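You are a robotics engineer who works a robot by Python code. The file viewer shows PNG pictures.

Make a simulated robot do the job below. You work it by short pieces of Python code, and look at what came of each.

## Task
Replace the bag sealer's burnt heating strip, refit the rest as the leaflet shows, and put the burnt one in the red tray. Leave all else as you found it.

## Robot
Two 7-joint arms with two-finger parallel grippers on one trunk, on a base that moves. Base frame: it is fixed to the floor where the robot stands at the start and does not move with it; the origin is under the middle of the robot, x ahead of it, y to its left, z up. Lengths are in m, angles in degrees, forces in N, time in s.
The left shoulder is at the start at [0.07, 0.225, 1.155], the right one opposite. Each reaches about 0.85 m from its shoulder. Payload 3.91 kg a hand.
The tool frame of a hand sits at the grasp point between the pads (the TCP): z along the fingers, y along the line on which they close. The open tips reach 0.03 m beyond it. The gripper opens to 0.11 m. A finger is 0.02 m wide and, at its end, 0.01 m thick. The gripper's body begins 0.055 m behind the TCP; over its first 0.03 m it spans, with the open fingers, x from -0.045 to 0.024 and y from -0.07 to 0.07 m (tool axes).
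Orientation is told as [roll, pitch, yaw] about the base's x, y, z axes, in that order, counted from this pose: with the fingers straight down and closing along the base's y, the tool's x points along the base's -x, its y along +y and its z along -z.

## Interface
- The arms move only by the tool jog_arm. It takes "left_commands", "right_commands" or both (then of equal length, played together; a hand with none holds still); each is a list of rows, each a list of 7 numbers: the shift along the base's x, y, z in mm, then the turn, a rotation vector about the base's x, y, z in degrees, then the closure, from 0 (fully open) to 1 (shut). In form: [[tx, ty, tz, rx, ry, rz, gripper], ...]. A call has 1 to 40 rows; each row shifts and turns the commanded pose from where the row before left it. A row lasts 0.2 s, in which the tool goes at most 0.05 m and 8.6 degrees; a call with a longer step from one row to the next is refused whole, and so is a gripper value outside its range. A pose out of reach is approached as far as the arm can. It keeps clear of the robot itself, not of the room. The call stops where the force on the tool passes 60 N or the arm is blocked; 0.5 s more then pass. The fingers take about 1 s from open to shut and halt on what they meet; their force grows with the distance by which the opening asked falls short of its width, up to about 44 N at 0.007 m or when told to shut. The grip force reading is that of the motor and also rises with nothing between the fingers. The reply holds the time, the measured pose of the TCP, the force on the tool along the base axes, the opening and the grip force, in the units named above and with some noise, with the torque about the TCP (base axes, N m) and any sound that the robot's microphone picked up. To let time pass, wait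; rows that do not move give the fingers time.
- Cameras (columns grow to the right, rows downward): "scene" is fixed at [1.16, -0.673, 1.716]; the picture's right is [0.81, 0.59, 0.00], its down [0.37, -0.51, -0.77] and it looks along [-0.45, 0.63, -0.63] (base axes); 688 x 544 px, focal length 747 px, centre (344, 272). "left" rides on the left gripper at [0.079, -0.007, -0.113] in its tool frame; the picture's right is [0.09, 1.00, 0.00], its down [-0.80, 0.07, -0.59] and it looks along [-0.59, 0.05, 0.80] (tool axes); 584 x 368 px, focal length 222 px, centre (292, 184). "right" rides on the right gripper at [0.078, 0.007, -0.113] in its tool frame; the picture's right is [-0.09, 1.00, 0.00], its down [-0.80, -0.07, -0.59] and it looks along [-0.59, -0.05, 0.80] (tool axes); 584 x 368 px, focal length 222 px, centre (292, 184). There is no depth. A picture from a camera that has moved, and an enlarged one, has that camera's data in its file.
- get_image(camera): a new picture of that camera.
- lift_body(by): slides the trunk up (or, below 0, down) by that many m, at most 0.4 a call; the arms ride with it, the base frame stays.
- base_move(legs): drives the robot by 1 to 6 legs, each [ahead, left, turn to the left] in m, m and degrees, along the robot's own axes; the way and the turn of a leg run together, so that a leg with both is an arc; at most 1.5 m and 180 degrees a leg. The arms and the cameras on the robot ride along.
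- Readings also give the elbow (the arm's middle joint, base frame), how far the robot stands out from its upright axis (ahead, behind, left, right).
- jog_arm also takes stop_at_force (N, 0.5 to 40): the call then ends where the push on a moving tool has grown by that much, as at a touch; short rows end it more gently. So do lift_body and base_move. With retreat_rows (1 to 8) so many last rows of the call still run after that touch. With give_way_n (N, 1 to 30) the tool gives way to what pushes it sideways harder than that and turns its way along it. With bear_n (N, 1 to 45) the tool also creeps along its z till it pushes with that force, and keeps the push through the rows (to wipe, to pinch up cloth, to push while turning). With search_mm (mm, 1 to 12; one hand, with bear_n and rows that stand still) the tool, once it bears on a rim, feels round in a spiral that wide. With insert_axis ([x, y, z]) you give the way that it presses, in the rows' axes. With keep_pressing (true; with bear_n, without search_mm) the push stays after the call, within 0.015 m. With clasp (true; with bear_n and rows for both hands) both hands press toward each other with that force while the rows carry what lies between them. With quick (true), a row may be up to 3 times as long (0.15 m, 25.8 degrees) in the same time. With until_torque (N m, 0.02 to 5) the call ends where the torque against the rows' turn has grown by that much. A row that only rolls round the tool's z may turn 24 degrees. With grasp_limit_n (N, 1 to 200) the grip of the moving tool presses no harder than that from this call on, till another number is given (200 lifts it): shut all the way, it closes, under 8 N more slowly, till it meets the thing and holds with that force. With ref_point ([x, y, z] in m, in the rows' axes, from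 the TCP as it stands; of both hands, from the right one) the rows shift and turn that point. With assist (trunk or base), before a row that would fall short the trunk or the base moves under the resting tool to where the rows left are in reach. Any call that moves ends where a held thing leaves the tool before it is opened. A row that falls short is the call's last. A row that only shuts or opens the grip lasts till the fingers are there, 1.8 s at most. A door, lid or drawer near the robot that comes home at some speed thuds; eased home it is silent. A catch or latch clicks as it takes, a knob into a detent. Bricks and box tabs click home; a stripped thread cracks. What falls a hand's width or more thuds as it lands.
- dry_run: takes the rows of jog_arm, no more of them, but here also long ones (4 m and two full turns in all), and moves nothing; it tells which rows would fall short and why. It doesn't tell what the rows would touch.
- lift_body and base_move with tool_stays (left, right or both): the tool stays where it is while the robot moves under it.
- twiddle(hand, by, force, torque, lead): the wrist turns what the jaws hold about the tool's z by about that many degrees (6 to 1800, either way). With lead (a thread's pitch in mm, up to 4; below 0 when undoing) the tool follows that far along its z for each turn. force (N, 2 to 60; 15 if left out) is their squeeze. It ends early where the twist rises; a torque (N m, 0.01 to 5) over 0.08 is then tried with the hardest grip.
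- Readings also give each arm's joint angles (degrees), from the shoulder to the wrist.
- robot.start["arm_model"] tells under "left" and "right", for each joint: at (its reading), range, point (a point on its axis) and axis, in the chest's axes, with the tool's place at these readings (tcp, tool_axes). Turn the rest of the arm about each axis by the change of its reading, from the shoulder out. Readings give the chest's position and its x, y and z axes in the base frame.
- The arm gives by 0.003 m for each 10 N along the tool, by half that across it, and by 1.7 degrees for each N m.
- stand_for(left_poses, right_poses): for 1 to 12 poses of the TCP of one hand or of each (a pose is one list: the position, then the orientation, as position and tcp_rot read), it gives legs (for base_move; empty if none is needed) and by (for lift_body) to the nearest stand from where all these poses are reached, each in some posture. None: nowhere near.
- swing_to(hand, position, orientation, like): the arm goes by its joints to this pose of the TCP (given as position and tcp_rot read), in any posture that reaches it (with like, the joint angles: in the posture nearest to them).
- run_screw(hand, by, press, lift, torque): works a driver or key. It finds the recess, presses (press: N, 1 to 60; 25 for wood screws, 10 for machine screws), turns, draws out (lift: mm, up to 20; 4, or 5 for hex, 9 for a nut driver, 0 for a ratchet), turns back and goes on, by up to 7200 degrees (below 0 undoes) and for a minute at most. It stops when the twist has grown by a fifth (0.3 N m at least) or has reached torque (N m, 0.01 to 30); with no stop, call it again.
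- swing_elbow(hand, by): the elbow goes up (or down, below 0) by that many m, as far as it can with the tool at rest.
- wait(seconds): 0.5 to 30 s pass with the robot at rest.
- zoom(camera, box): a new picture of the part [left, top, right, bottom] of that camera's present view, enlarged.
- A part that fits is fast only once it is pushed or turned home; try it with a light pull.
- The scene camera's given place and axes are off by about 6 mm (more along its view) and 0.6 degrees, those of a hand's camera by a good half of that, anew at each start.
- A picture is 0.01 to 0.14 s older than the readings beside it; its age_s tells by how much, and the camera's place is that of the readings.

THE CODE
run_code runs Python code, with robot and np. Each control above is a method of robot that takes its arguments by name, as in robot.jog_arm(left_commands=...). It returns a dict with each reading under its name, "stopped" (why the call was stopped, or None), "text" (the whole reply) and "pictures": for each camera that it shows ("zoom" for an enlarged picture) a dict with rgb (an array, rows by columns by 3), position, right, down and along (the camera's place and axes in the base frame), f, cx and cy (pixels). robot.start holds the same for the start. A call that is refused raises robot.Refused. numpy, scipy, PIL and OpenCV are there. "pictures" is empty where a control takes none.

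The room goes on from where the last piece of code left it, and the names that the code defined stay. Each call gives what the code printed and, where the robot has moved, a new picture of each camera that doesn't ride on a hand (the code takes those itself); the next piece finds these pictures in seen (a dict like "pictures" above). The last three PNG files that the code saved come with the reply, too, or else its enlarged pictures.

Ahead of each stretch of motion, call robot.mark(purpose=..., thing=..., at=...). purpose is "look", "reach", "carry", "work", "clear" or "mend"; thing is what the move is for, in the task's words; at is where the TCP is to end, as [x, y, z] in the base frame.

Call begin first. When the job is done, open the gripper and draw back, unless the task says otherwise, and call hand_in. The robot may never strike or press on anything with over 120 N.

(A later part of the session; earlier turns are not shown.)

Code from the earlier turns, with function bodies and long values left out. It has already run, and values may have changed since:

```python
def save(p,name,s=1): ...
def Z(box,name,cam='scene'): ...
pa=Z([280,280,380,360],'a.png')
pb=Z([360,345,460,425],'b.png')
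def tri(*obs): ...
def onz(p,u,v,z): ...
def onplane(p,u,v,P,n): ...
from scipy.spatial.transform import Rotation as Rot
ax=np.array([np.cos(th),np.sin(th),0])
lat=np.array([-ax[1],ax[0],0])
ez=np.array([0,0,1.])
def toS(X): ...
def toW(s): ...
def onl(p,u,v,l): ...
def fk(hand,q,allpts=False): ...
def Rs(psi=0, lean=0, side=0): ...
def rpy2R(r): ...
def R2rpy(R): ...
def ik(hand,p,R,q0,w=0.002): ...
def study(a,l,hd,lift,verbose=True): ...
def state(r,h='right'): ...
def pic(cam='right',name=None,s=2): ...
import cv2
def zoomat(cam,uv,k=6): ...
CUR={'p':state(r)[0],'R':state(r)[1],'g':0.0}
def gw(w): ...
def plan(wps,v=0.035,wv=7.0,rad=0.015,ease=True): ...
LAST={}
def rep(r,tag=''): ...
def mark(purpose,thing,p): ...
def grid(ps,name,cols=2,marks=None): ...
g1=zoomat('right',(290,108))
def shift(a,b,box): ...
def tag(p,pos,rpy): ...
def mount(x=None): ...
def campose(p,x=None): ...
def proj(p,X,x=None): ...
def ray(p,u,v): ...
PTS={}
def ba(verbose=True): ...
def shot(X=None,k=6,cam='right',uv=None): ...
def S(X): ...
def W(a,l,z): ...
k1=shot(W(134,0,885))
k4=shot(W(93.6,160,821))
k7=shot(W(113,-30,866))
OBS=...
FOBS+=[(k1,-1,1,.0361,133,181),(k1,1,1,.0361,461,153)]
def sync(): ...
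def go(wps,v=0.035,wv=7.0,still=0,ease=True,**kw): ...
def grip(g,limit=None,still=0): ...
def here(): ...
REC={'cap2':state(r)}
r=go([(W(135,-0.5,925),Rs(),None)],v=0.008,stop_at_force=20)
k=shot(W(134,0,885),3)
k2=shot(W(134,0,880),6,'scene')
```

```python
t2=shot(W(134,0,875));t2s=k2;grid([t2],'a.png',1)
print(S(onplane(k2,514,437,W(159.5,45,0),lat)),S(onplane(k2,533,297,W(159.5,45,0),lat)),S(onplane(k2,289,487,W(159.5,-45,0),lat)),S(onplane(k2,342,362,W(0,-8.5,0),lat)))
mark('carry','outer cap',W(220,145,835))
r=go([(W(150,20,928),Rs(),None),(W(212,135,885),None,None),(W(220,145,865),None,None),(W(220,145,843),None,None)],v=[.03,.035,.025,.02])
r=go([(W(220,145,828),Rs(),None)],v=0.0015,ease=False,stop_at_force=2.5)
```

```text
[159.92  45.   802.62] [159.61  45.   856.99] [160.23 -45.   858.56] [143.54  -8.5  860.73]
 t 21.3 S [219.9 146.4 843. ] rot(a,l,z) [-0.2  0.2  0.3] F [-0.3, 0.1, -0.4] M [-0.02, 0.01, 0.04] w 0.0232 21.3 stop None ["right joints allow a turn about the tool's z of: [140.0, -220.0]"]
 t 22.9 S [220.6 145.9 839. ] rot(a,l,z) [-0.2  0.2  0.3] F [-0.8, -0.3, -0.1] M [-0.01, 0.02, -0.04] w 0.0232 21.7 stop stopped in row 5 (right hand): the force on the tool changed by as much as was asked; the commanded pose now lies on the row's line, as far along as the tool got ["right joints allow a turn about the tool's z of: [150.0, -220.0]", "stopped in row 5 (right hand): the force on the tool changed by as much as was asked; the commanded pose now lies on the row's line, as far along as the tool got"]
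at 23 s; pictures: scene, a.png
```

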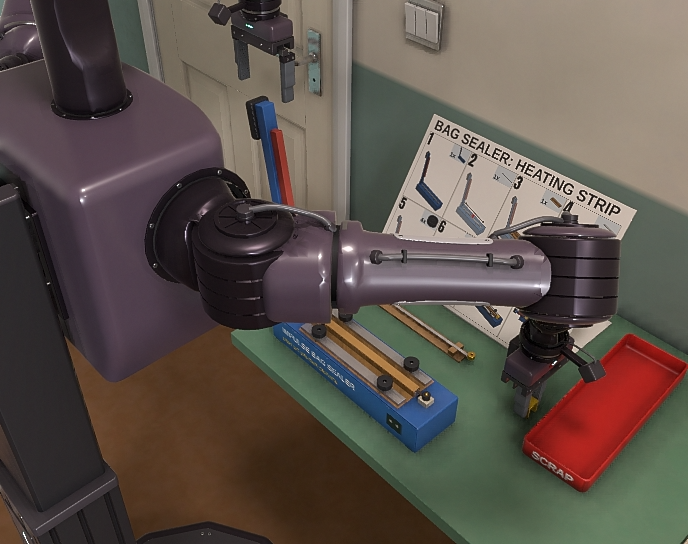

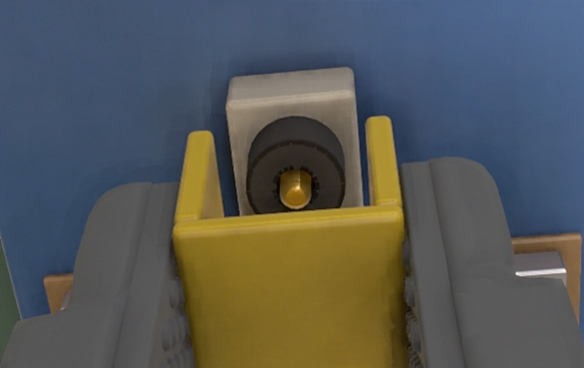

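```python
def rep(r,tag=''):
    p,R=state(r);LAST['r']=r
    e=Rot.from_matrix(R@Rs().T).as_rotvec(degrees=True)
    extra=[l for l in r['text'].split('\n') if not l.startswith(('left_','right_','time','trunk','robot x','stands','chest','right joints allow','stopped in'))]
    F=np.array(r['right_force']);M=np.array(r['right_moment'])
    print(tag,'t',r.get('time'),'S',(toS(p)*1000).round(1),'rot',np.array([e@ax,e@lat,e[2]]).round(1),'F',np.array([F@ax,F@lat,F[2]]).round(1),'M',np.array([M@ax,M@lat,M[2]]).round(2),'w',r['right_grip_width'],r['right_gripper_force'],(r['stopped'] or '')[:110],extra or '')
k=shot(W(220,145,810));k2=shot(W(220,145,810),6,'scene');grid([k],'a.png',1);grid([k2],'b.png',1)
for i in range(1): rep(robot.wait(seconds=0.5))
```

```text
t 23.4 S [220.6 145.9 839. ] rot [-0.2  0.2  0.3] F [ 0.4 -0.5 -0.3] M [ 0.02 -0.02 -0.01] w 0.0232 21.7
at 23 s; pictures: scene, a.png, b.png
```

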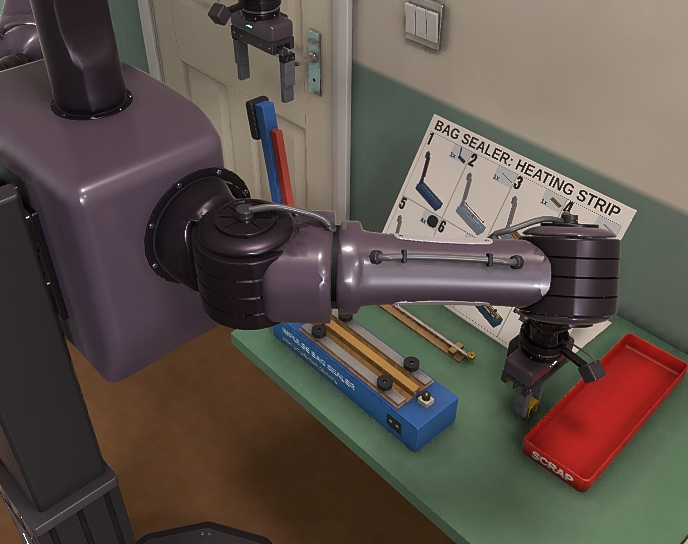

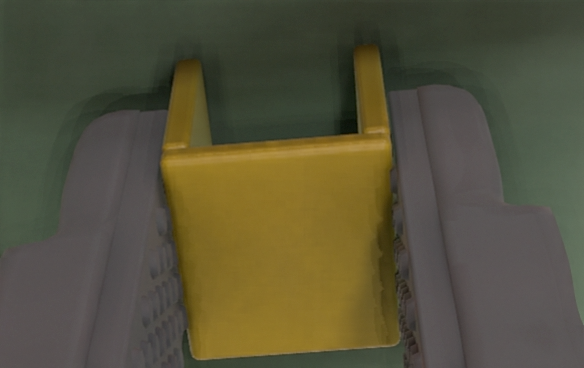

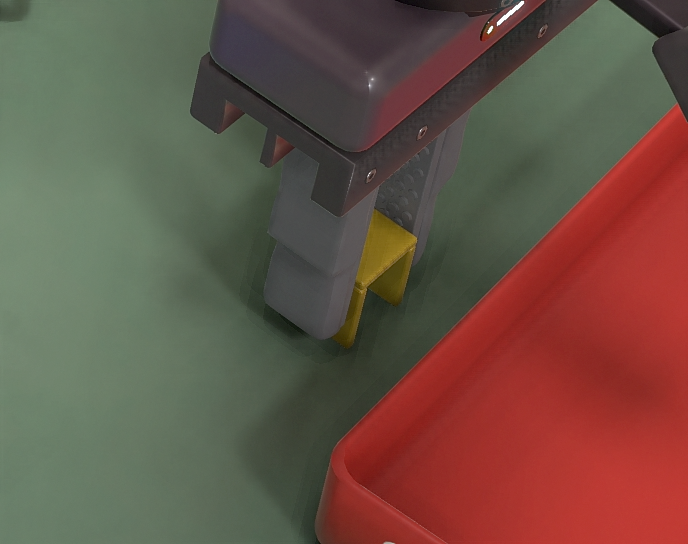

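```python
def nudge(da=0,dl=0,dz=0,n=1,still=2,rot=(0,0,0),**kw):
    d=ax*da+lat*dl+ez*dz;w=ax*rot[0]+lat*rot[1]+ez*rot[2]
    rows=[[*map(float,d/n),*map(float,w/n),CUR['g']]]*n+[[0,0,0,0,0,0,CUR['g']]]*still
    r=robot.jog_arm(right_commands=rows,**kw);rep(r,'nudge');return r
r=nudge(dz=-1.2)
```

```text
nudge t 24.0 S [220.6 145.8 838.9] rot [-0.1  0.2  0.3] F [-0.2 -0.   2.1] M [ 0.03 -0.03  0.  ] w 0.0232 21.6
at 24 s; pictures: scene
```

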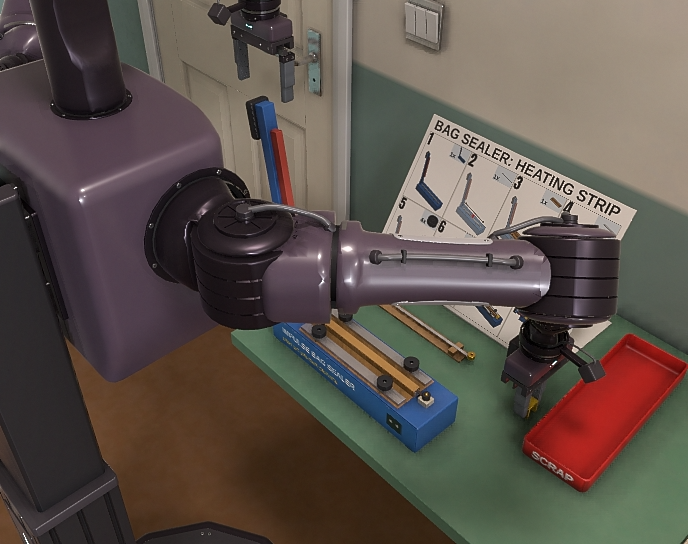

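```python
PARK={'cap2':state(LAST['r'])}
mark('clear','outer cap',W(220,145,880))
r=grip(gw(.036))
mark('reach','hinge-side cap',W(-121,0,898))
wp=[(W(219,144,880),Rs(),None),(W(150,90,945),Rs(0,6),None),(W(-40,5,962),Rs(0,25),None),(W(-85,0,945),Rs(0,25),None)]
sync();print(robot.dry_run(right_commands=plan(wp)[0])['text'])
r=go(wp,v=[.025,.04,.04,.025],still=2)
m0=shot(k=1);m1=shot(W(-132,0,880));m2=shot(W(-75,29,881));m3=shot(W(-75,-29,881));m4=shot(W(-173,160,821))
save(m0,'a.png',2);grid([m1,m2,m3,m4],'b.png',2,marks=[W(-74.4,29.2,881),W(-74.4,-29,881),W(-131.5,0,885.5),PTS['eye1']])
```

```text
grip t 24.8 S [220.3 143.8 836.9] rot [-0.2  0.2  0.3] F [-0.  -0.4 -0.6] M [-0.03  0.03 -0.01] w 0.0362 0.1  
every row is in reach
 t 28.3 S [-87.4   2.7 945.7] rot [ 0.2 24.6  0.1] F [ 0.  -0.2 -0.5] M [ 0.   -0.01 -0.02] w 0.0362 0.0
at 28 s; pictures: scene, a.png, b.png
```

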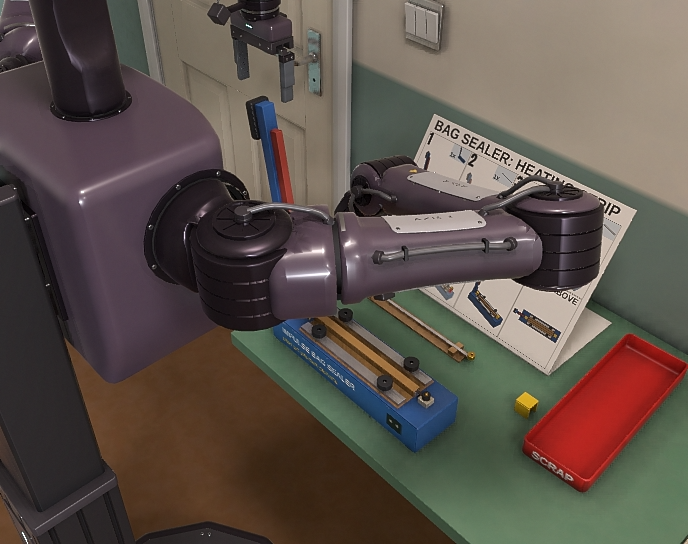

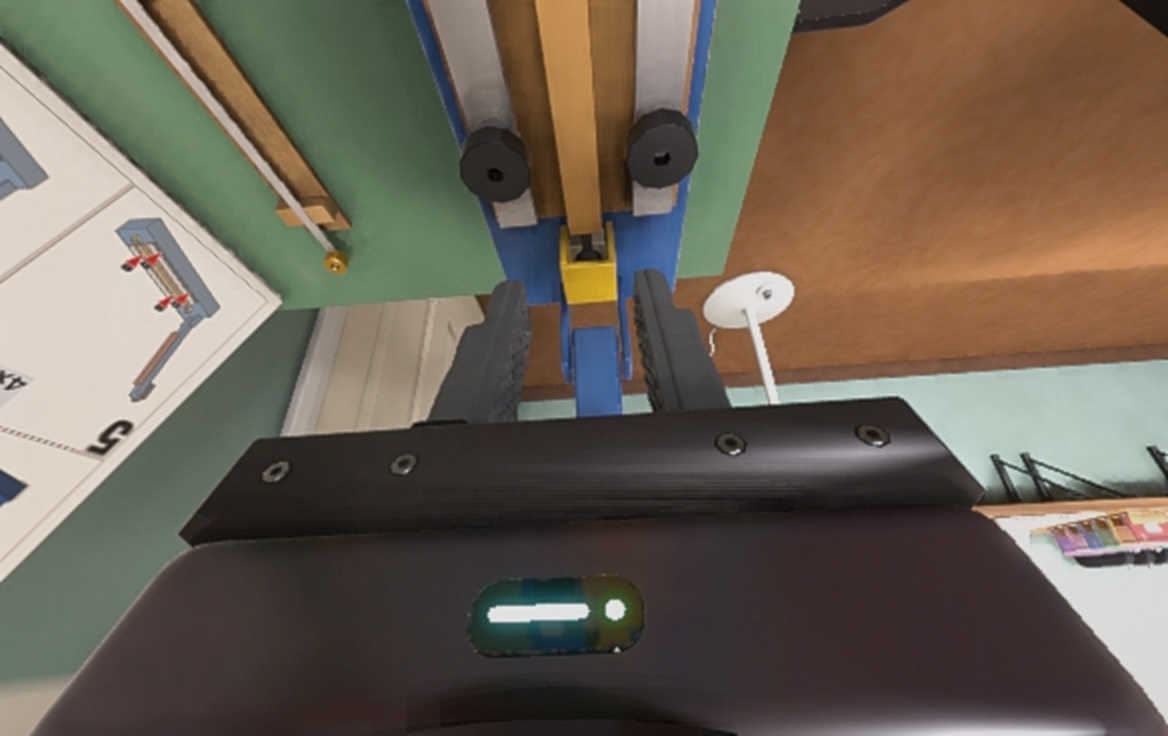

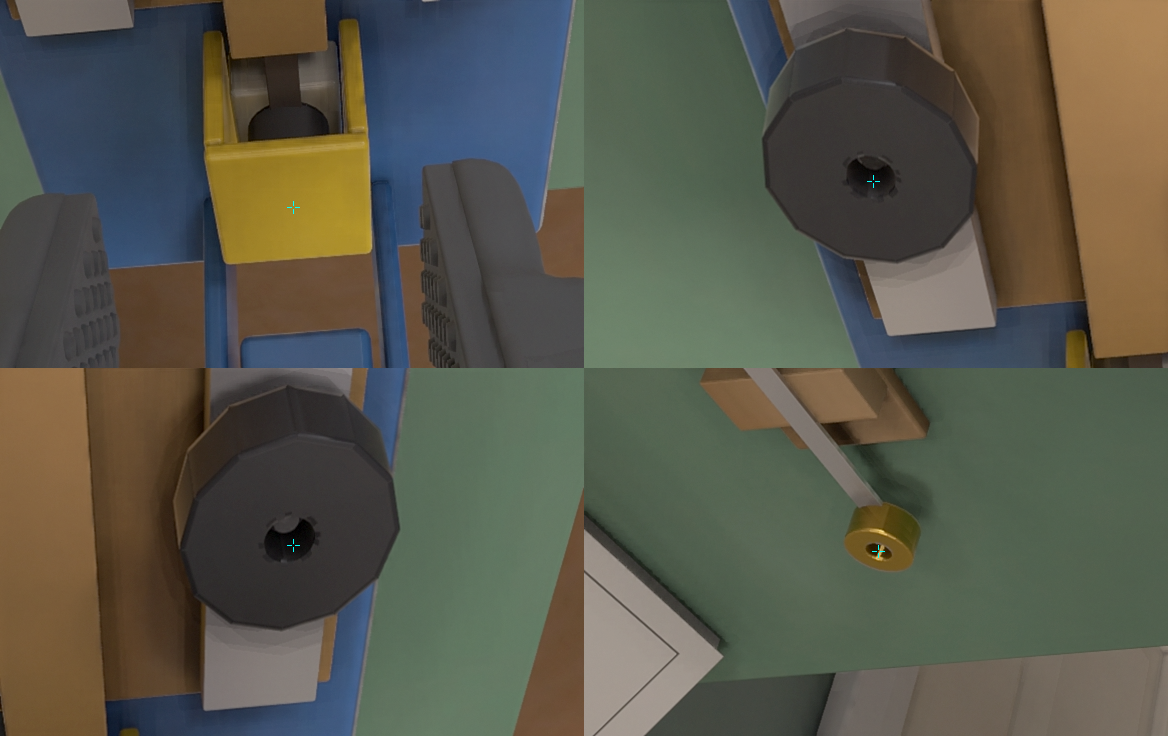

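```python
OBS+=[('NL1',m2,871-584,177),('NR1',m3,289.5,539-368),('NR1',pa,269,335),('eye1',m4,878.5-584,551-368),
 ('c1a',m1,205,158),('c1b',m1,369,146),('c1c',m1,225,264),('c1d',m1,372,252),('c1a',pa,273,152),('c1b',pa,204,195),('c1c',pa,206,101),('c1d',pa,135,143),
 ('barL1o',m2,887-584,335),('barL1i',m2,997-584,326),('barL1o',pa,375,179),('barL1i',pa,327,206),('barR1i',m3,203,710-368),('barR1o',m3,316,701-368),('barR1i',pa,196,286),('barR1o',pa,147,315),
 ('rid1L',m1,231,59),('rid1R',m1,327,51),('rid1L',pa,275,211),('rid1R',pa,234,237)]
ba()
```

```text
finger [ 0.1 -0.5]
finger [ 2.  -0.5]
finger [-1.3 -0.7]
finger [-2.3  1.6]
finger [ 0.4 -0.6]
finger [-0.6  1.5]
finger [-2.1  0.6]
finger [2.7 1.2]
cost 16.731595206761842 cal [-4.56 -0.11  2.72  2.36  4.35  1.28  1.78 -0.59  0.96 -2.5  -0.06  1.31 -0.34  0.97 -0.06] 
sd [0.45 0.26 0.67 1.55 1.29 0.98 2.07 2.44 2.6  1.95 2.03 1.87 0.14 0.18 0.64]
NL1 [-74.29  29.47 880.39] [0.55 0.37 0.85]
NL2 [ 76.43  28.95 880.76] [0.34 0.26 0.95]
NR1 [-73.94 -28.56 880.62] [0.66 0.27 0.95]
NR2 [ 76.91 -28.94 881.67] [0.48 0.31 1.03]
barL1i [-110.02   20.95  867.39] [0.86 0.46 1.11]
barL1o [-110.55   37.17  866.58] [0.95 0.6  1.23]
barL_o [113.18  36.64 866.41] [0.32 0.27 1.01]
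barR1i [-110.86  -20.82  866.23] [0.74 0.3  0.97]
barR1o [-110.23  -36.76  867.09] [0.72 0.28 0.94]
barR_i [112.85 -20.97 865.69] [0.41 0.3  1.09]
barR_o [113.58 -36.78 867.21] [0.41 0.29 1.07]
c1a [-119.68   12.03  884.68] [0.85 0.41 1.  ]
c1b [-117.87  -11.69  886.46] [0.79 0.32 0.94]
c1c [-144.87   11.87  884.84] [0.89 0.42 0.96]
c1d [-143.76  -11.85  885.63] [0.84 0.34 0.92]
c2a [147.25  11.75 885.15] [0.35 0.27 1.16]
c2b [147.54 -11.82 886.83] [0.34 0.22 1.08]
c2c [121.64  12.04 884.74] [0.41 0.28 1.11]
c2d [122.03 -11.78 885.9 ] [0.39 0.23 1.04]
clL [115.24  39.61 860.61] [0.32 0.27 1.03]
clR [115.62 -39.61 861.58] [0.38 0.24 1.03]
eye1 [-172.76  159.6   820.69] [0.58 0.56 0.84]
eye2 [ 93.59 160.15 819.9 ] [0.41 0.58 1.21]
rid1L [-113.85    7.35  871.54] [0.82 0.39 1.03]
rid1R [-113.01   -6.68  872.36] [0.78 0.33 0.99]
at 28 s; pictures: none, as the robot has not moved
```

```python
r=go([(W(-112,0,922),Rs(0,25),None),(W(-120,0,899),None,None)],v=0.012,stop_at_force=6,still=2)
m5=shot(W(-132,0,880));m6=shot(k=1);grid([m5],'a.png',1);save(m6,'b.png',2)
```

```text
t 31.7 S [-119.9   -2.2  899.3] rot [-0.2 24.9  0.1] F [-0.1 -0.3 -0.1] M [ 0.01 -0.04 -0.01] w 0.0362 0.1
at 32 s; pictures: scene, a.png, b.png
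```

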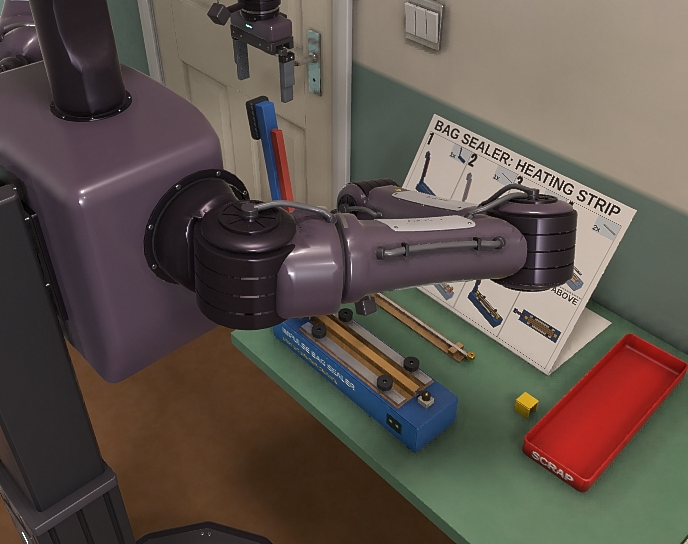

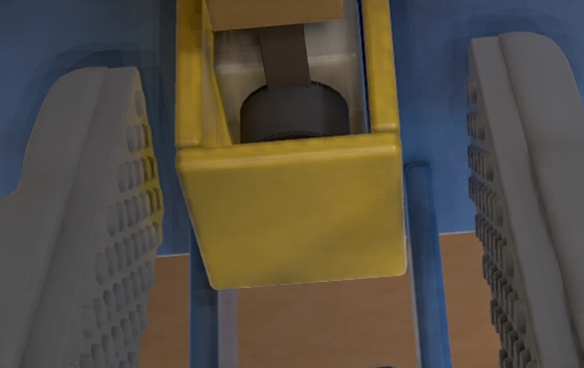

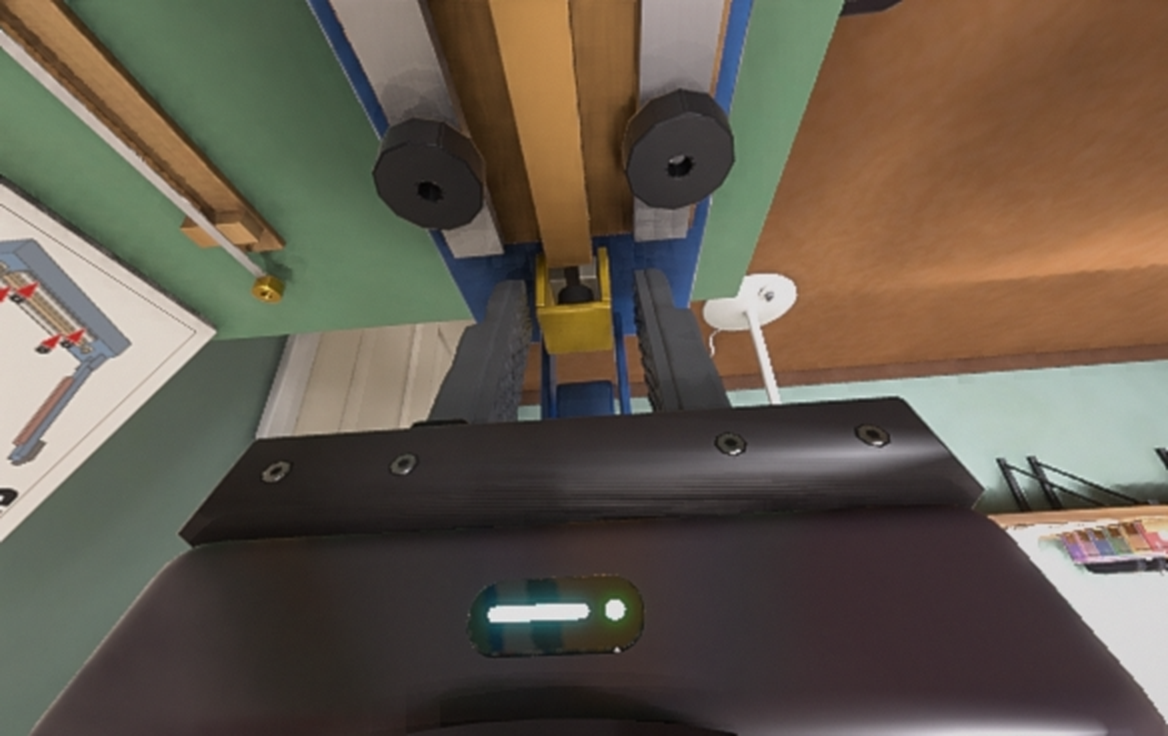

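```python
m7=shot(W(-75,29,881));m8=shot(W(-75,-29,881))
r=nudge(dl=2.2,still=2)
r=grip(1,25)
REC['cap1']=state(r)
m9=shot(W(-132,0,880));grid([m7,m8,m9],'a.png',2)
```

```text
nudge t 32.4 S [-117.8    0.6  898.7] rot [-0.2 24.9  0.2] F [ 0.4 -0.1  0.6] M [0. 0. 0.] w 0.0362 0.0  
grip t 33.8 S [-119.     0.8  899.8] rot [-0.2 25.2 -0.5] F [0.1 0.5 1.1] M [-0.04  0.02  0.03] w 0.0232 26.4  ['heard: pop']
at 34 s; pictures: scene, a.png
```

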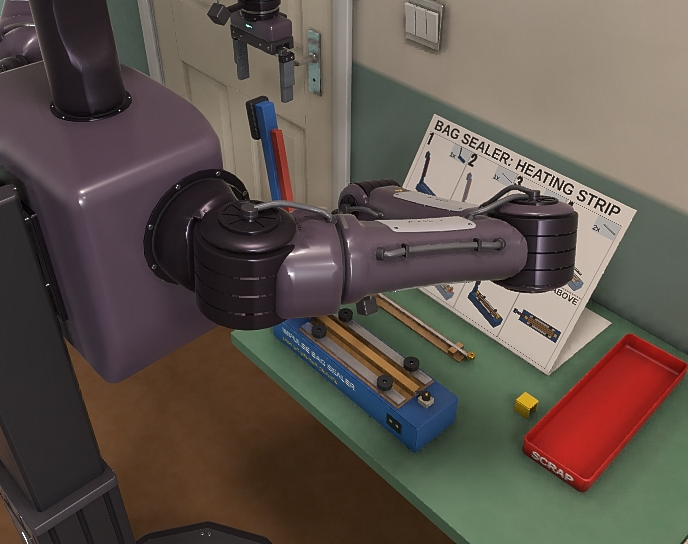

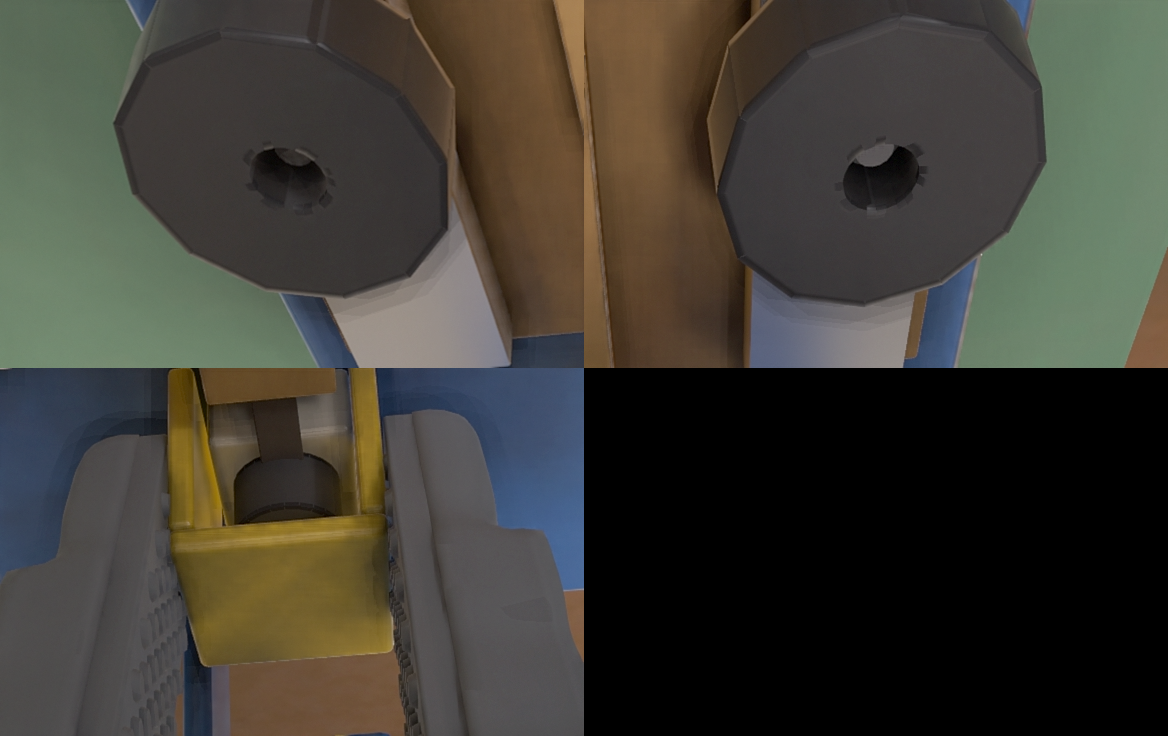

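```python
mark('work','hinge-side cap',W(-116,0,930))
r=go([(W(-119,0.3,912),Rs(0,25),None),(W(-117,0,930),None,None)],v=0.008,stop_at_force=15)
print(r['right_joint angles'])
for i in range(3):
    r=robot.jog_arm(right_commands=[[0,0,0,0,0,0,1]]*2);rep(r,'still');print(r['right_joint angles'],r['chest position'])
t1=shot(W(-131.5,0,873));grid([t1],'a.png',1)
```

```text
t 35.6 S [-116.6    0.7  930.3] rot [ 0.2 25.   0.1] F [ 0.8  0.3 -0.4] M [-0.01 -0.    0.  ] w 0.0235 25.9  
[88.1, 31.7, -109.6, 117.1, -47.0, -7.9, 80.6]
still t 36.1 S [-116.7    0.5  930.1] rot [ 0.2 25.   0.1] F [ 0.  -1.1  0.6] M [-0.    0.02  0.02] w 0.0235 26.1  
[88.1, 31.7, -109.6, 117.1, -47.0, -7.9, 80.6] [0.531, -0.3092, 1.2739]
still t 36.6 S [-116.7    0.4  930.1] rot [ 0.2 25.   0.1] F [0.9 0.2 0.6] M [ 0.01 -0.02  0.02] w 0.0235 26.0  
[88.1, 31.7, -109.6, 117.0, -47.0, -7.9, 80.6] [0.531, -0.3092, 1.2739]
still t 37.1 S [-116.7    0.4  930.1] rot [ 0.2 25.   0.1] F [0.1 0.  0.2] M [-0.01  0.05 -0.01] w 0.0235 26.2  
[88.1, 31.7, -109.6, 117.1, -47.0, -7.9, 80.6] [0.531, -0.3092, 1.2739]
at 37 s; pictures: scene, a.png
```

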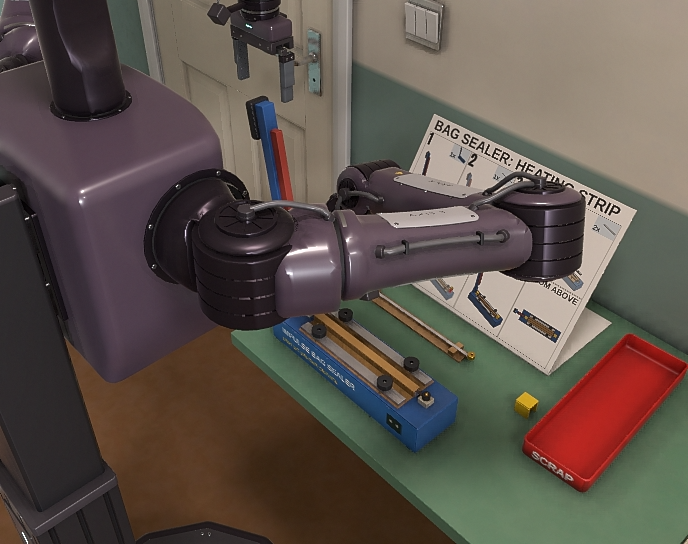

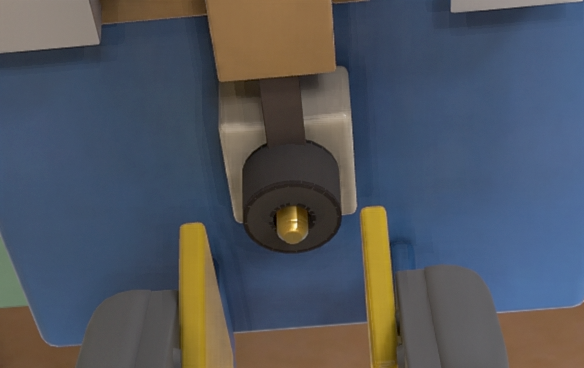

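```python
mark('carry','hinge-side cap',W(230,90,840))
r=go([(W(-85,10,942),Rs(0,25),None),(W(130,70,940),None,None),(W(222,88,895),None,None),(W(230,90,868),None,None),(W(230,90,845),None,None)],v=[.025,.042,.04,.025,.018])
r=go([(W(230,90,834),Rs(0,25),None)],v=0.0015,ease=False,stop_at_force=3)
k=shot(W(218,90,815));k2=shot(W(220,90,810),6,'scene');grid([k],'a.png',1);grid([k2],'b.png',1)
```

```text
t 41.1 S [230.1  89.9 843.1] rot [-0.3 25.1 -0. ] F [-0.6  0.6 -0.8] M [-0.06  0.02  0.02] w 0.0235 26.4  
 t 42.7 S [229.3  90.3 838.8] rot [-0.3 25.1 -0. ] F [ 0.   0.4 -0.6] M [ 0.01 -0.02 -0.02] w 0.0235 25.9 stopped in row 6 (right hand): the force on the tool changed by as much as was asked; the commanded pose now l
at 43 s; pictures: scene, a.png, b.png
```

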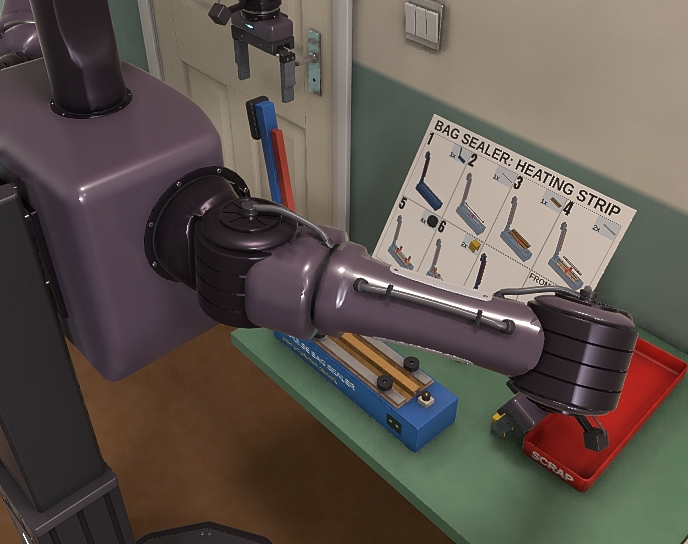

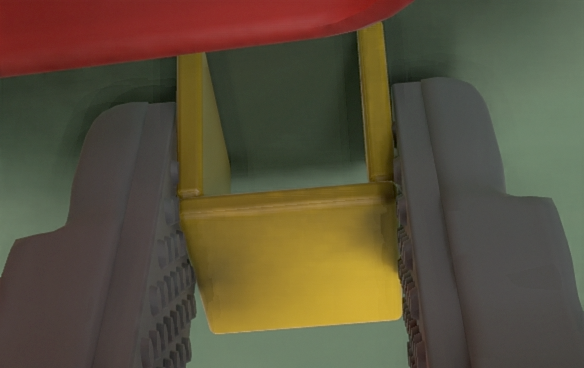

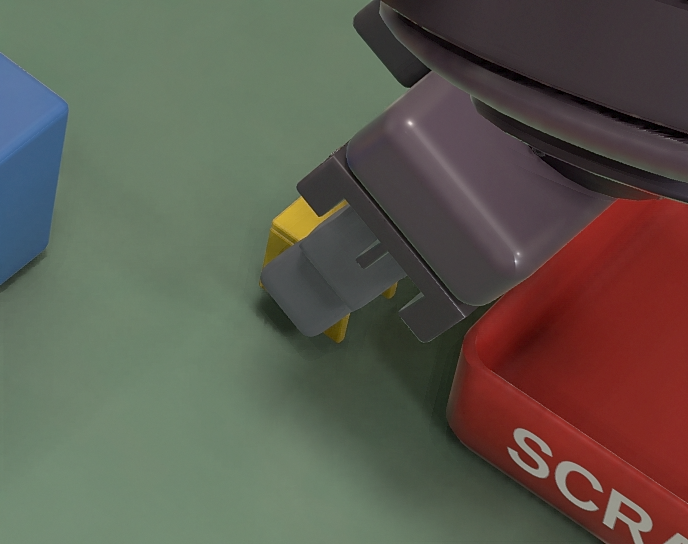

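```python
PARK['cap1']=state(LAST['r'])
mark('clear','hinge-side cap',W(230,90,880))
r=grip(gw(.034))
mark('reach','front outer nut',W(76.7,-29,904.5))
r=go([(W(231,89,872),Rs(0,25),None),(W(205,65,925),Rs(0,17),None),(W(95,-18,942),Rs(),None),(W(76.7,-29,930),None,None),(W(76.7,-29,920),None,None)],v=[.02,.035,.035,.02,.01],still=2)
n1=shot(W(76.7,-29,881));n2=shot(W(134.3,0,873));n3=shot(W(76.4,29,881));n4=shot(W(76,-29,885),6,'scene');grid([n1,n2,n3],'a.png',2);grid([n4],'b.png',1)
```

```text
grip t 43.5 S [229.5  90.1 839.1] rot [ 0.2 24.8 -0. ] F [-0.4 -0.2  0. ] M [-0.01 -0.04 -0.02] w 0.0342 0.0  
 t 46.9 S [ 77.3 -30.  919.5] rot [0.1 0.1 0.1] F [-0.5 -0.2 -0.2] M [ 0.   -0.02 -0.01] w 0.0342 0.0
at 47 s; pictures: scene, a.png, b.png
```

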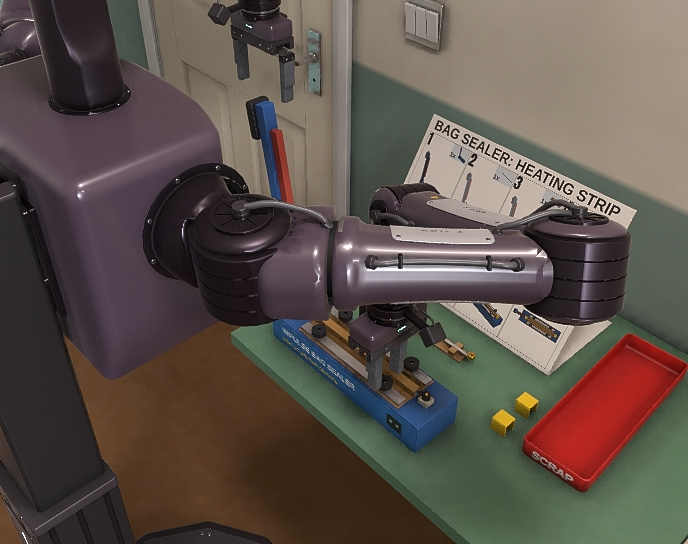

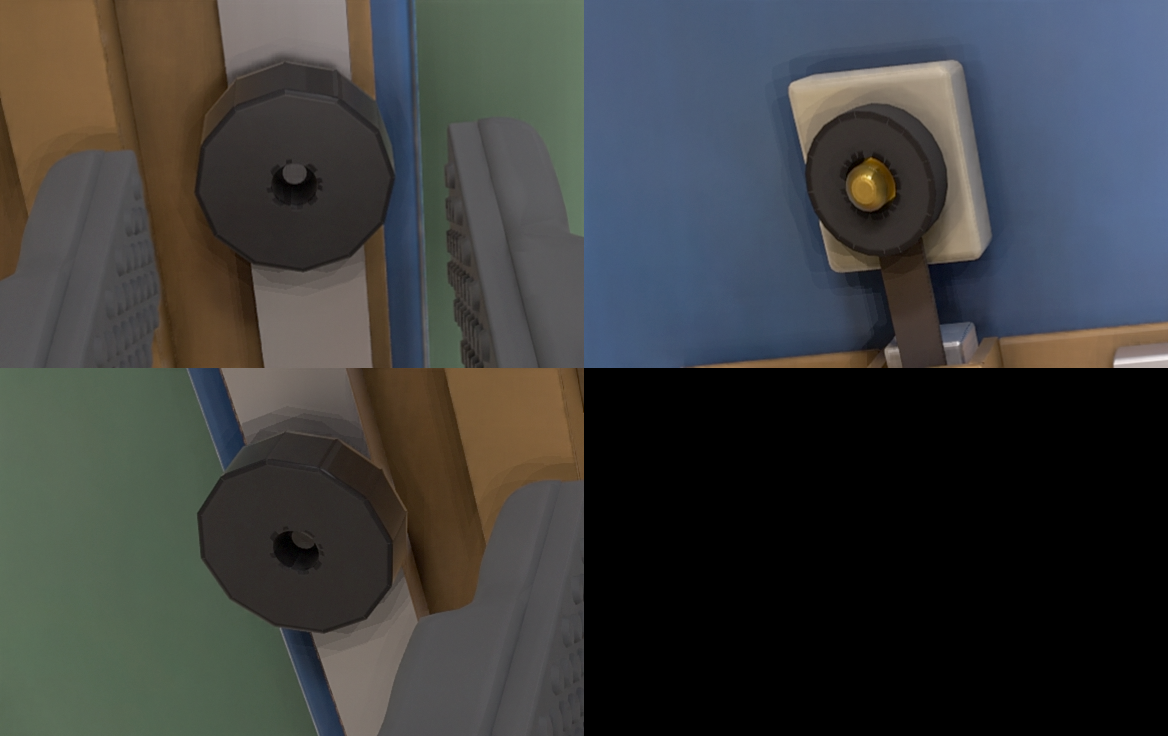

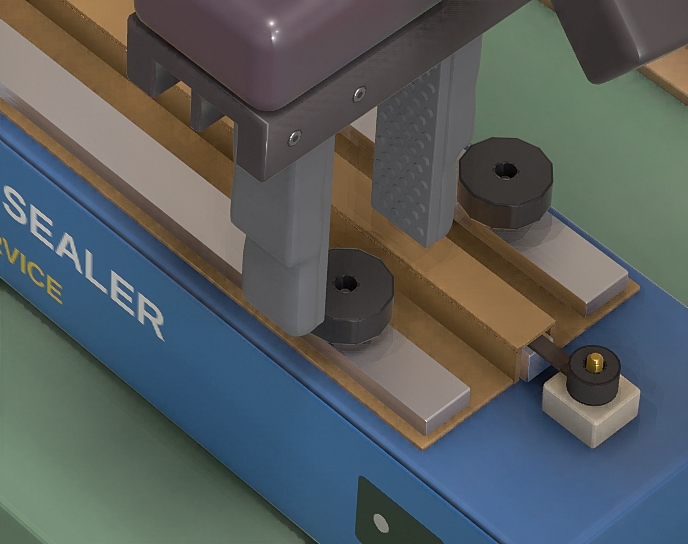

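```python
OBS+=[('NR2',n1,294,185),('NL2',n3,296,551-368),('post2',n2,864-584,191),('post2',t2,295,194),('post2',n4,595,357),('NR1',m8,881-584,177),('NL1',m7,288,177),
 ('barR_o',n4,424,422),('barR_i',n4,469,389),('blk2a',n2,789-584,84),('blk2b',n2,946-584,63),('blk2a',n4,639,392),('blk2b',n4,592,425),('blk2a',t2,227,105),('blk2b',t2,355,95)]
ba()
```

```text
eye2 right 296.5 178 [-1.  2.]
post2 right 295 194 [-0.9  2.5]
blk2b scene 592 425 [ 3.1 -1.3]
finger [ 0.7 -0.6]
finger [ 2.6 -0.5]
finger [-1.2 -0.6]
finger [-2.3  1.6]
finger [ 0.5 -0.6]
finger [-0.1  1.5]
finger [-2.   0.6]
finger [3.4 1.1]
cost 32.73017128194558 cal [-4.3  -0.18  2.45  1.56  4.67  1.31  2.82 -0.1   1.32 -2.44 -1.02  0.99 -0.32  1.04 -0.14] 
sd [0.4  0.25 0.65 1.4  1.23 0.94 1.98 2.16 2.5  1.81 1.94 1.8  0.14 0.17 0.63]
NL1 [-74.14  29.29 880.87] [0.51 0.37 0.79]
NL2 [ 76.43  28.86 880.99] [0.31 0.25 0.86]
NR1 [-73.57 -28.83 881.39] [0.61 0.24 0.86]
NR2 [ 77.23 -29.19 882.34] [0.42 0.24 0.95]
barL1i [-109.84   20.73  867.89] [0.82 0.46 1.06]
barL1o [-110.37   36.94  867.07] [0.91 0.59 1.18]
barL_o [113.26  36.62 866.78] [0.3  0.26 0.94]
barR1i [-110.67  -21.02  866.71] [0.71 0.29 0.91]
barR1o [-110.04  -36.95  867.57] [0.68 0.27 0.88]
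barR_i [113.09 -21.01 866.53] [0.36 0.29 0.97]
barR_o [113.56 -36.87 867.48] [0.38 0.27 0.94]
blk2a [143.34   7.99 869.44] [0.27 0.26 0.98]
blk2b [143.81  -8.76 870.97] [0.27 0.23 0.97]
c1a [-119.5    11.82  885.15] [0.81 0.4  0.95]
c1b [-117.68  -11.89  886.93] [0.75 0.31 0.89]
c1c [-144.72   11.66  885.3 ] [0.85 0.41 0.92]
c1d [-143.59  -12.06  886.1 ] [0.8  0.33 0.87]
c2a [147.43  11.7  885.66] [0.33 0.26 1.04]
c2b [147.71 -11.84 887.32] [0.32 0.22 0.97]
c2c [121.83  12.   885.23] [0.39 0.28 1.  ]
c2d [122.21 -11.8  886.38] [0.37 0.22 0.94]
clL [115.31  39.59 860.97] [0.3  0.27 0.95]
clR [115.78 -39.63 862.05] [0.36 0.22 0.94]
eye1 [-172.89  159.51  820.96] [0.56 0.56 0.82]
eye2 [ 93.59 160.13 820.24] [0.4  0.56 1.16]
post2 [134.54  -0.01 880.27] [0.29 0.26 1.01]
rid1L [-113.67    7.14  872.03] [0.78 0.38 0.98]
rid1R [-112.82   -6.88  872.84] [0.74 0.33 0.93]
at 47 s; pictures: none, as the robot has not moved
```

```python
r=go([(W(77.1,-29.1,904.7),Rs(),gw(.031))],v=0.008,still=1)
mark('work','front outer nut',W(77.1,-29.1,905))
r=robot.twiddle(hand='right',by=-180,force=20,lead=-0.7);rep(r);print(r['text']);print(r.keys())
n5=shot(W(77,-29,882),4);n6=shot(W(76,-29,885),6,'scene');grid([n5],'a.png',1);grid([n6],'b.png',1)
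```

```text
t 47.8 S [ 77.7 -28.6 905.3] rot [-0.   0.2  0.1] F [ 0.  -1.1 -0.3] M [-0.02  0.03 -0.01] w 0.0313 0.1  
 t 57.6 S [ 75.6 -28.7 904.7] rot [  0.    0.5 179.9] F [ 0.6  0.7 -0.9] M [-0.01  0.02 -0.02] w 0.0382 0.0  ['fingers rolled: -180.0', 'strokes: 2']
time: 57.6
left_position: [0.3413, 0.2234, 1.1647]
left_tcp_rot: [0.1, 0.1, 79.0]
left_force: [0.0, -0.4, 0.7]
left_mean force: [-0.17, -0.22, 0.14]
left_moment: [0.0, 0.02, 0.02]
left_grip_width: 0.1102
left_gripper_force: 0.0
left_joint angles: [138.1, 44.4, -130.2, 96.6, -83.5, 31.6, 132.1]
left_elbow: [0.1569, -0.009, 1.4357]
right_position: [0.7658, -0.023, 0.9047]
right_tcp_rot: [-0.3, 0.0, -12.0]
right_force: [0.7, 0.6, -0.9]
right_mean force: [0.08, 0.51, -0.3]
right_moment: [-0.01, 0.02, -0.02]
right_grip_width: 0.0382
right_gripper_force: 0.0
right_joint angles: [98.9, 45.2, -125.2, 126.8, -62.8, -11.5, -102.2]
right_elbow: [1.0075, -0.112, 1.3009]
trunk travel left (down, up): [-0.773, 0.167]
robot x, y, heading: [0.5326, -0.3165, 79.1]
stands out: [0.547, 0.265, 0.505, 0.502]
chest position: [0.5312, -0.3111, 1.2773]
chest axes: [[0.1901, 0.9818, -0.0039], [-0.9818, 0.1901, -0.0003], [0.0004, 0.0038, 1.0]]
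fingers rolled: -180.0
strokes: 2
dict_keys(['stopped', 'text', 'time', 'left_position', 'left_tcp_rot', 'left_force', 'left_mean force', 'left_moment', 'left_grip_width', 'left_gripper_force', 'left_joint angles', 'left_elbow', 'right_position', 'right_tcp_rot', 'right_force', 'right_mean force', 'right_moment', 'right_grip_width', 'right_gripper_force', 'right_joint angles', 'right_elbow', 'trunk travel left (down, up)', 'robot x, y, heading', 'stands out', 'chest position', 'chest axes', 'fingers rolled', 'strokes', 'pictures'])
at 58 s; pictures: scene, a.png, b.png
```

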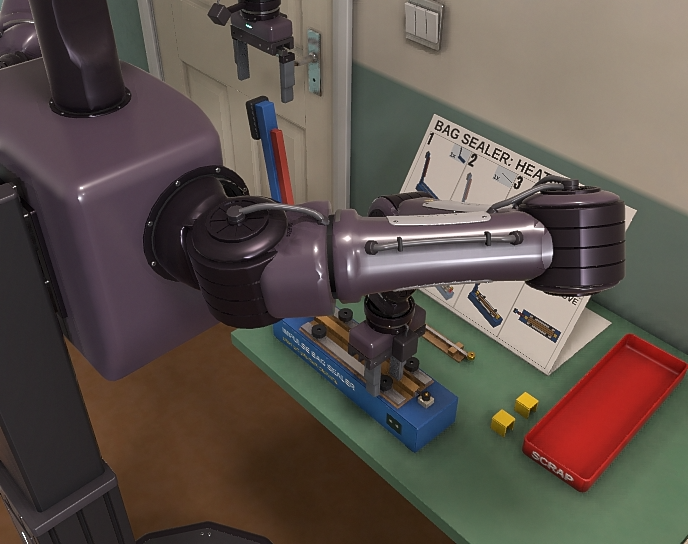

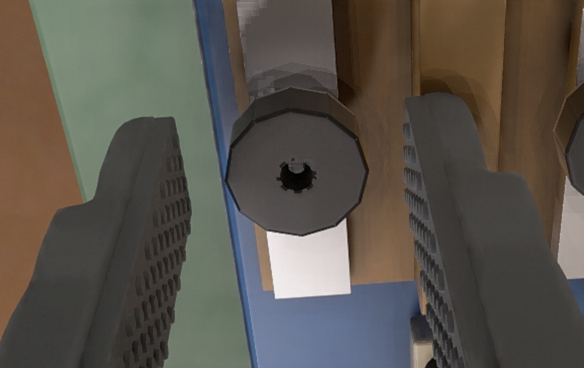

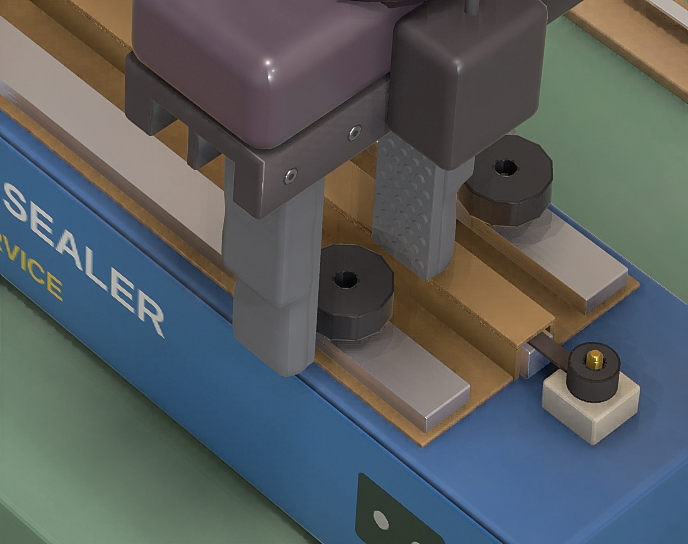

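```python
print(n4['cx'],n4['cy'],n4['f'],n6['cx'],n6['cy'],n6['f'])
print('bar',shift(n4,n6,(400,370,490,450)),'nutL',shift(n4,n6,(490,150,555,230)),'nutR',shift(n4,n6,(332,262,372,305)))
print(proj(n6,W(77,-29,883))-proj(n6,W(77,-29,882)))
q1=shot(W(77,-29,882));q2=shot(W(113,-29,867));q3=shot(W(76.4,29,881));grid([q1,q2,q3],'a.png',2,marks=[PTS['NR2'],PTS['barR_o'],PTS['barR_i'],PTS['NL2']])
```

```text
101.7 -368.1 4470.9 101.9 -370.6 4467.5
bar (np.float32(-0.07), np.float32(-3.07), 0.963) nutL (np.float32(-0.11), np.float32(-2.95), 0.985) nutR (np.float32(160.09), np.float32(-115.98), 0.885)
[ 0.1335 -2.7201]
at 58 s; pictures: a.png
```

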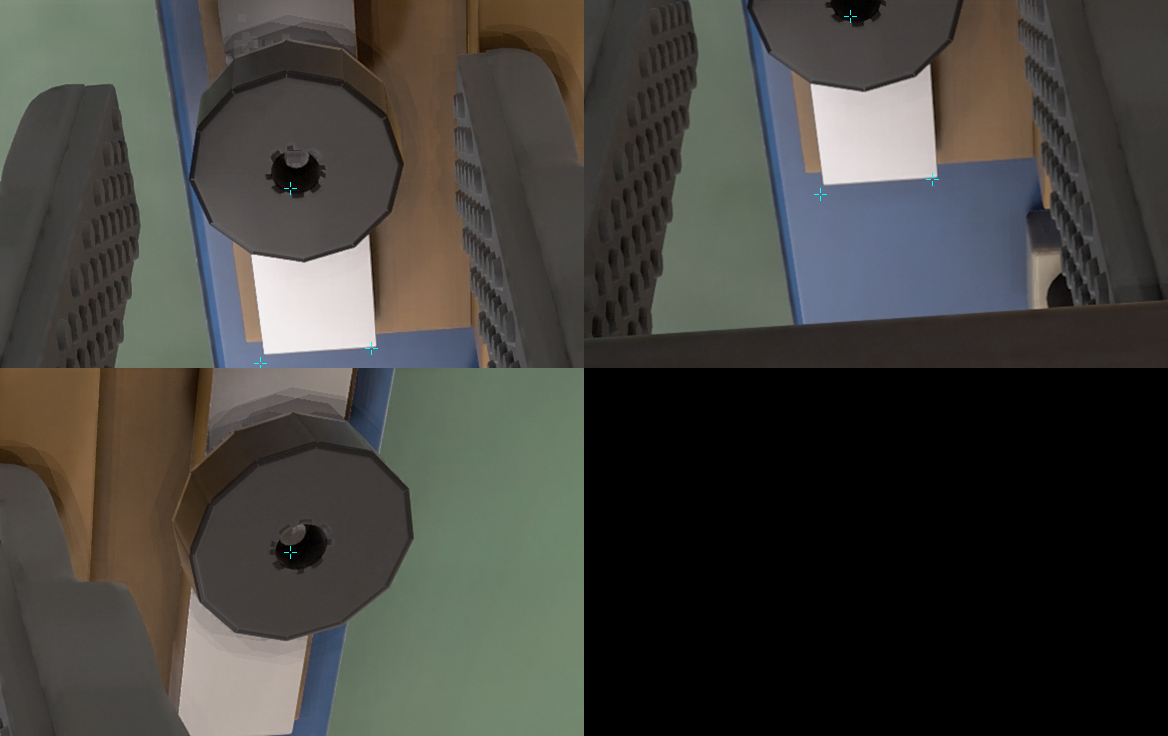

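```python
OBS+=[('barR_o',q1,264,354),('barR_i',q1,376,346),('NL2',q3,300.5,546.5-368),('clR',q1,247,343),('clR',n4,423,449)]
ba()
def shift2(a,b,box,m=15):
    A=cv2.cvtColor(a['rgb'],cv2.COLOR_RGB2GRAY).astype('float32');B=cv2.cvtColor(b['rgb'],cv2.COLOR_RGB2GRAY).astype('float32')
    l,t,r_,b_=box;res=cv2.matchTemplate(B[t-m:b_+m,l-m:r_+m],A[t:b_,l:r_],cv2.TM_CCOEFF_NORMED);_,mx,_,(x,y)=cv2.minMaxLoc(res)
    sub=lambda a,b,c:0.5*(a-c)/(a-2*b+c)
    return round(float(x+sub(*res[y,x-1:x+2])-m),2),round(float(y+sub(*res[y-1:y+2,x])-m),2),round(mx,3)
print(shift2(n4,n6,(330,245,400,335)),shift2(n4,n6,(332,270,362,298)))
print(S(tri((q1,295.5,173),(n6,345,279.5))[0]))
```

```text
barR_o scene 265 402 [-2.1  0.3]
post2 right 295 194 [-1.   2.5]
blk2b scene 592 425 [ 3.3 -1.5]
finger [ 0.8 -0.5]
finger [ 2.7 -0.5]
finger [ 0.2 -1. ]
finger [-0.9  1.1]
finger [ 1.9 -0.7]
finger [0.3 1.3]
finger [-0.4  0.4]
finger [3.5 1. ]
cost 41.03376342595082 cal [-4.71 -0.41  2.84  2.17  5.23  1.8   2.69 -0.87  2.63 -2.89 -0.74  1.69 -0.37  0.87 -0.3 ] 
sd [0.35 0.24 0.63 1.35 1.21 0.95 1.97 1.94 2.48 1.82 1.88 1.71 0.14 0.16 0.64]
NL1 [-74.47  29.34 880.79] [0.47 0.37 0.78]
NL2 [ 76.13  29.11 880.65] [0.16 0.2  0.7 ]
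NR1 [-74.19 -28.75 880.96] [0.52 0.23 0.82]
NR2 [ 76.72 -29.02 881.64] [0.34 0.22 0.87]
barL1i [-110.43   20.87  867.48] [0.76 0.45 1.03]
barL1o [-110.94   37.08  866.68] [0.86 0.59 1.16]
barL_o [112.96  36.78 866.26] [0.24 0.25 0.86]
barR1i [-111.3   -20.93  866.29] [0.63 0.28 0.88]
barR1o [-110.68  -36.89  867.15] [0.6  0.26 0.85]
barR_i [112.86 -20.95 866.28] [0.19 0.19 0.71]
barR_o [112.9  -36.74 866.47] [0.19 0.19 0.71]
blk2a [142.98   8.2  868.79] [0.22 0.25 0.9 ]
blk2b [143.44  -8.57 870.33] [0.22 0.22 0.9 ]
c1a [-120.11   11.95  884.76] [0.75 0.4  0.92]
c1b [-118.32  -11.77  886.54] [0.68 0.3  0.86]
c1c [-145.34   11.8   884.92] [0.79 0.4  0.89]
c1d [-144.25  -11.94  885.71] [0.73 0.32 0.84]
c2a [147.02  11.91 884.95] [0.27 0.24 0.93]
c2b [147.3  -11.67 886.61] [0.25 0.2  0.86]
c2c [121.4   12.21 884.55] [0.32 0.26 0.91]
c2d [121.77 -11.62 885.7 ] [0.29 0.2  0.84]
clL [115.01  39.74 860.44] [0.25 0.26 0.87]
clR [115.03 -39.55 860.72] [0.18 0.18 0.71]
eye1 [-173.07  159.46  820.84] [0.56 0.59 0.84]
eye2 [ 93.32 160.33 819.61] [0.37 0.55 1.07]
post2 [134.16   0.19 879.63] [0.23 0.25 0.93]
rid1L [-114.28    7.27  871.62] [0.72 0.37 0.95]
rid1R [-113.44   -6.77  872.43] [0.67 0.32 0.9 ]
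(-0.08, -3.97, 0.882) (-0.01, -3.88, 0.871)
[ 75.96 -28.63 881.26]
at 58 s; pictures: none, as the robot has not moved
```

```python
CUR['g']=gw(.038)
r=robot.twiddle(hand='right',by=-1440,force=15,lead=-0.7);rep(r);print(r['stopped'],r['right_joint angles'])
n5=shot(W(77,-29,884),4);n7=shot(W(76,-29,885),6,'scene');grid([n5],'a.png',1);grid([n7],'b.png',1)
```

```text
t 128.2 S [ 77.4 -28.9 906.9] rot [  -0.3    0.1 -129.2] F [0.9 0.3 0.2] M [ 0.02 -0.01  0.01] w 0.0381 0.1  ['fingers rolled: -950.0', 'strokes: 6']
None [74.2, 52.6, -95.1, 125.9, -80.7, -18.1, -157.5]
at 128 s; pictures: scene, a.png, b.png
```

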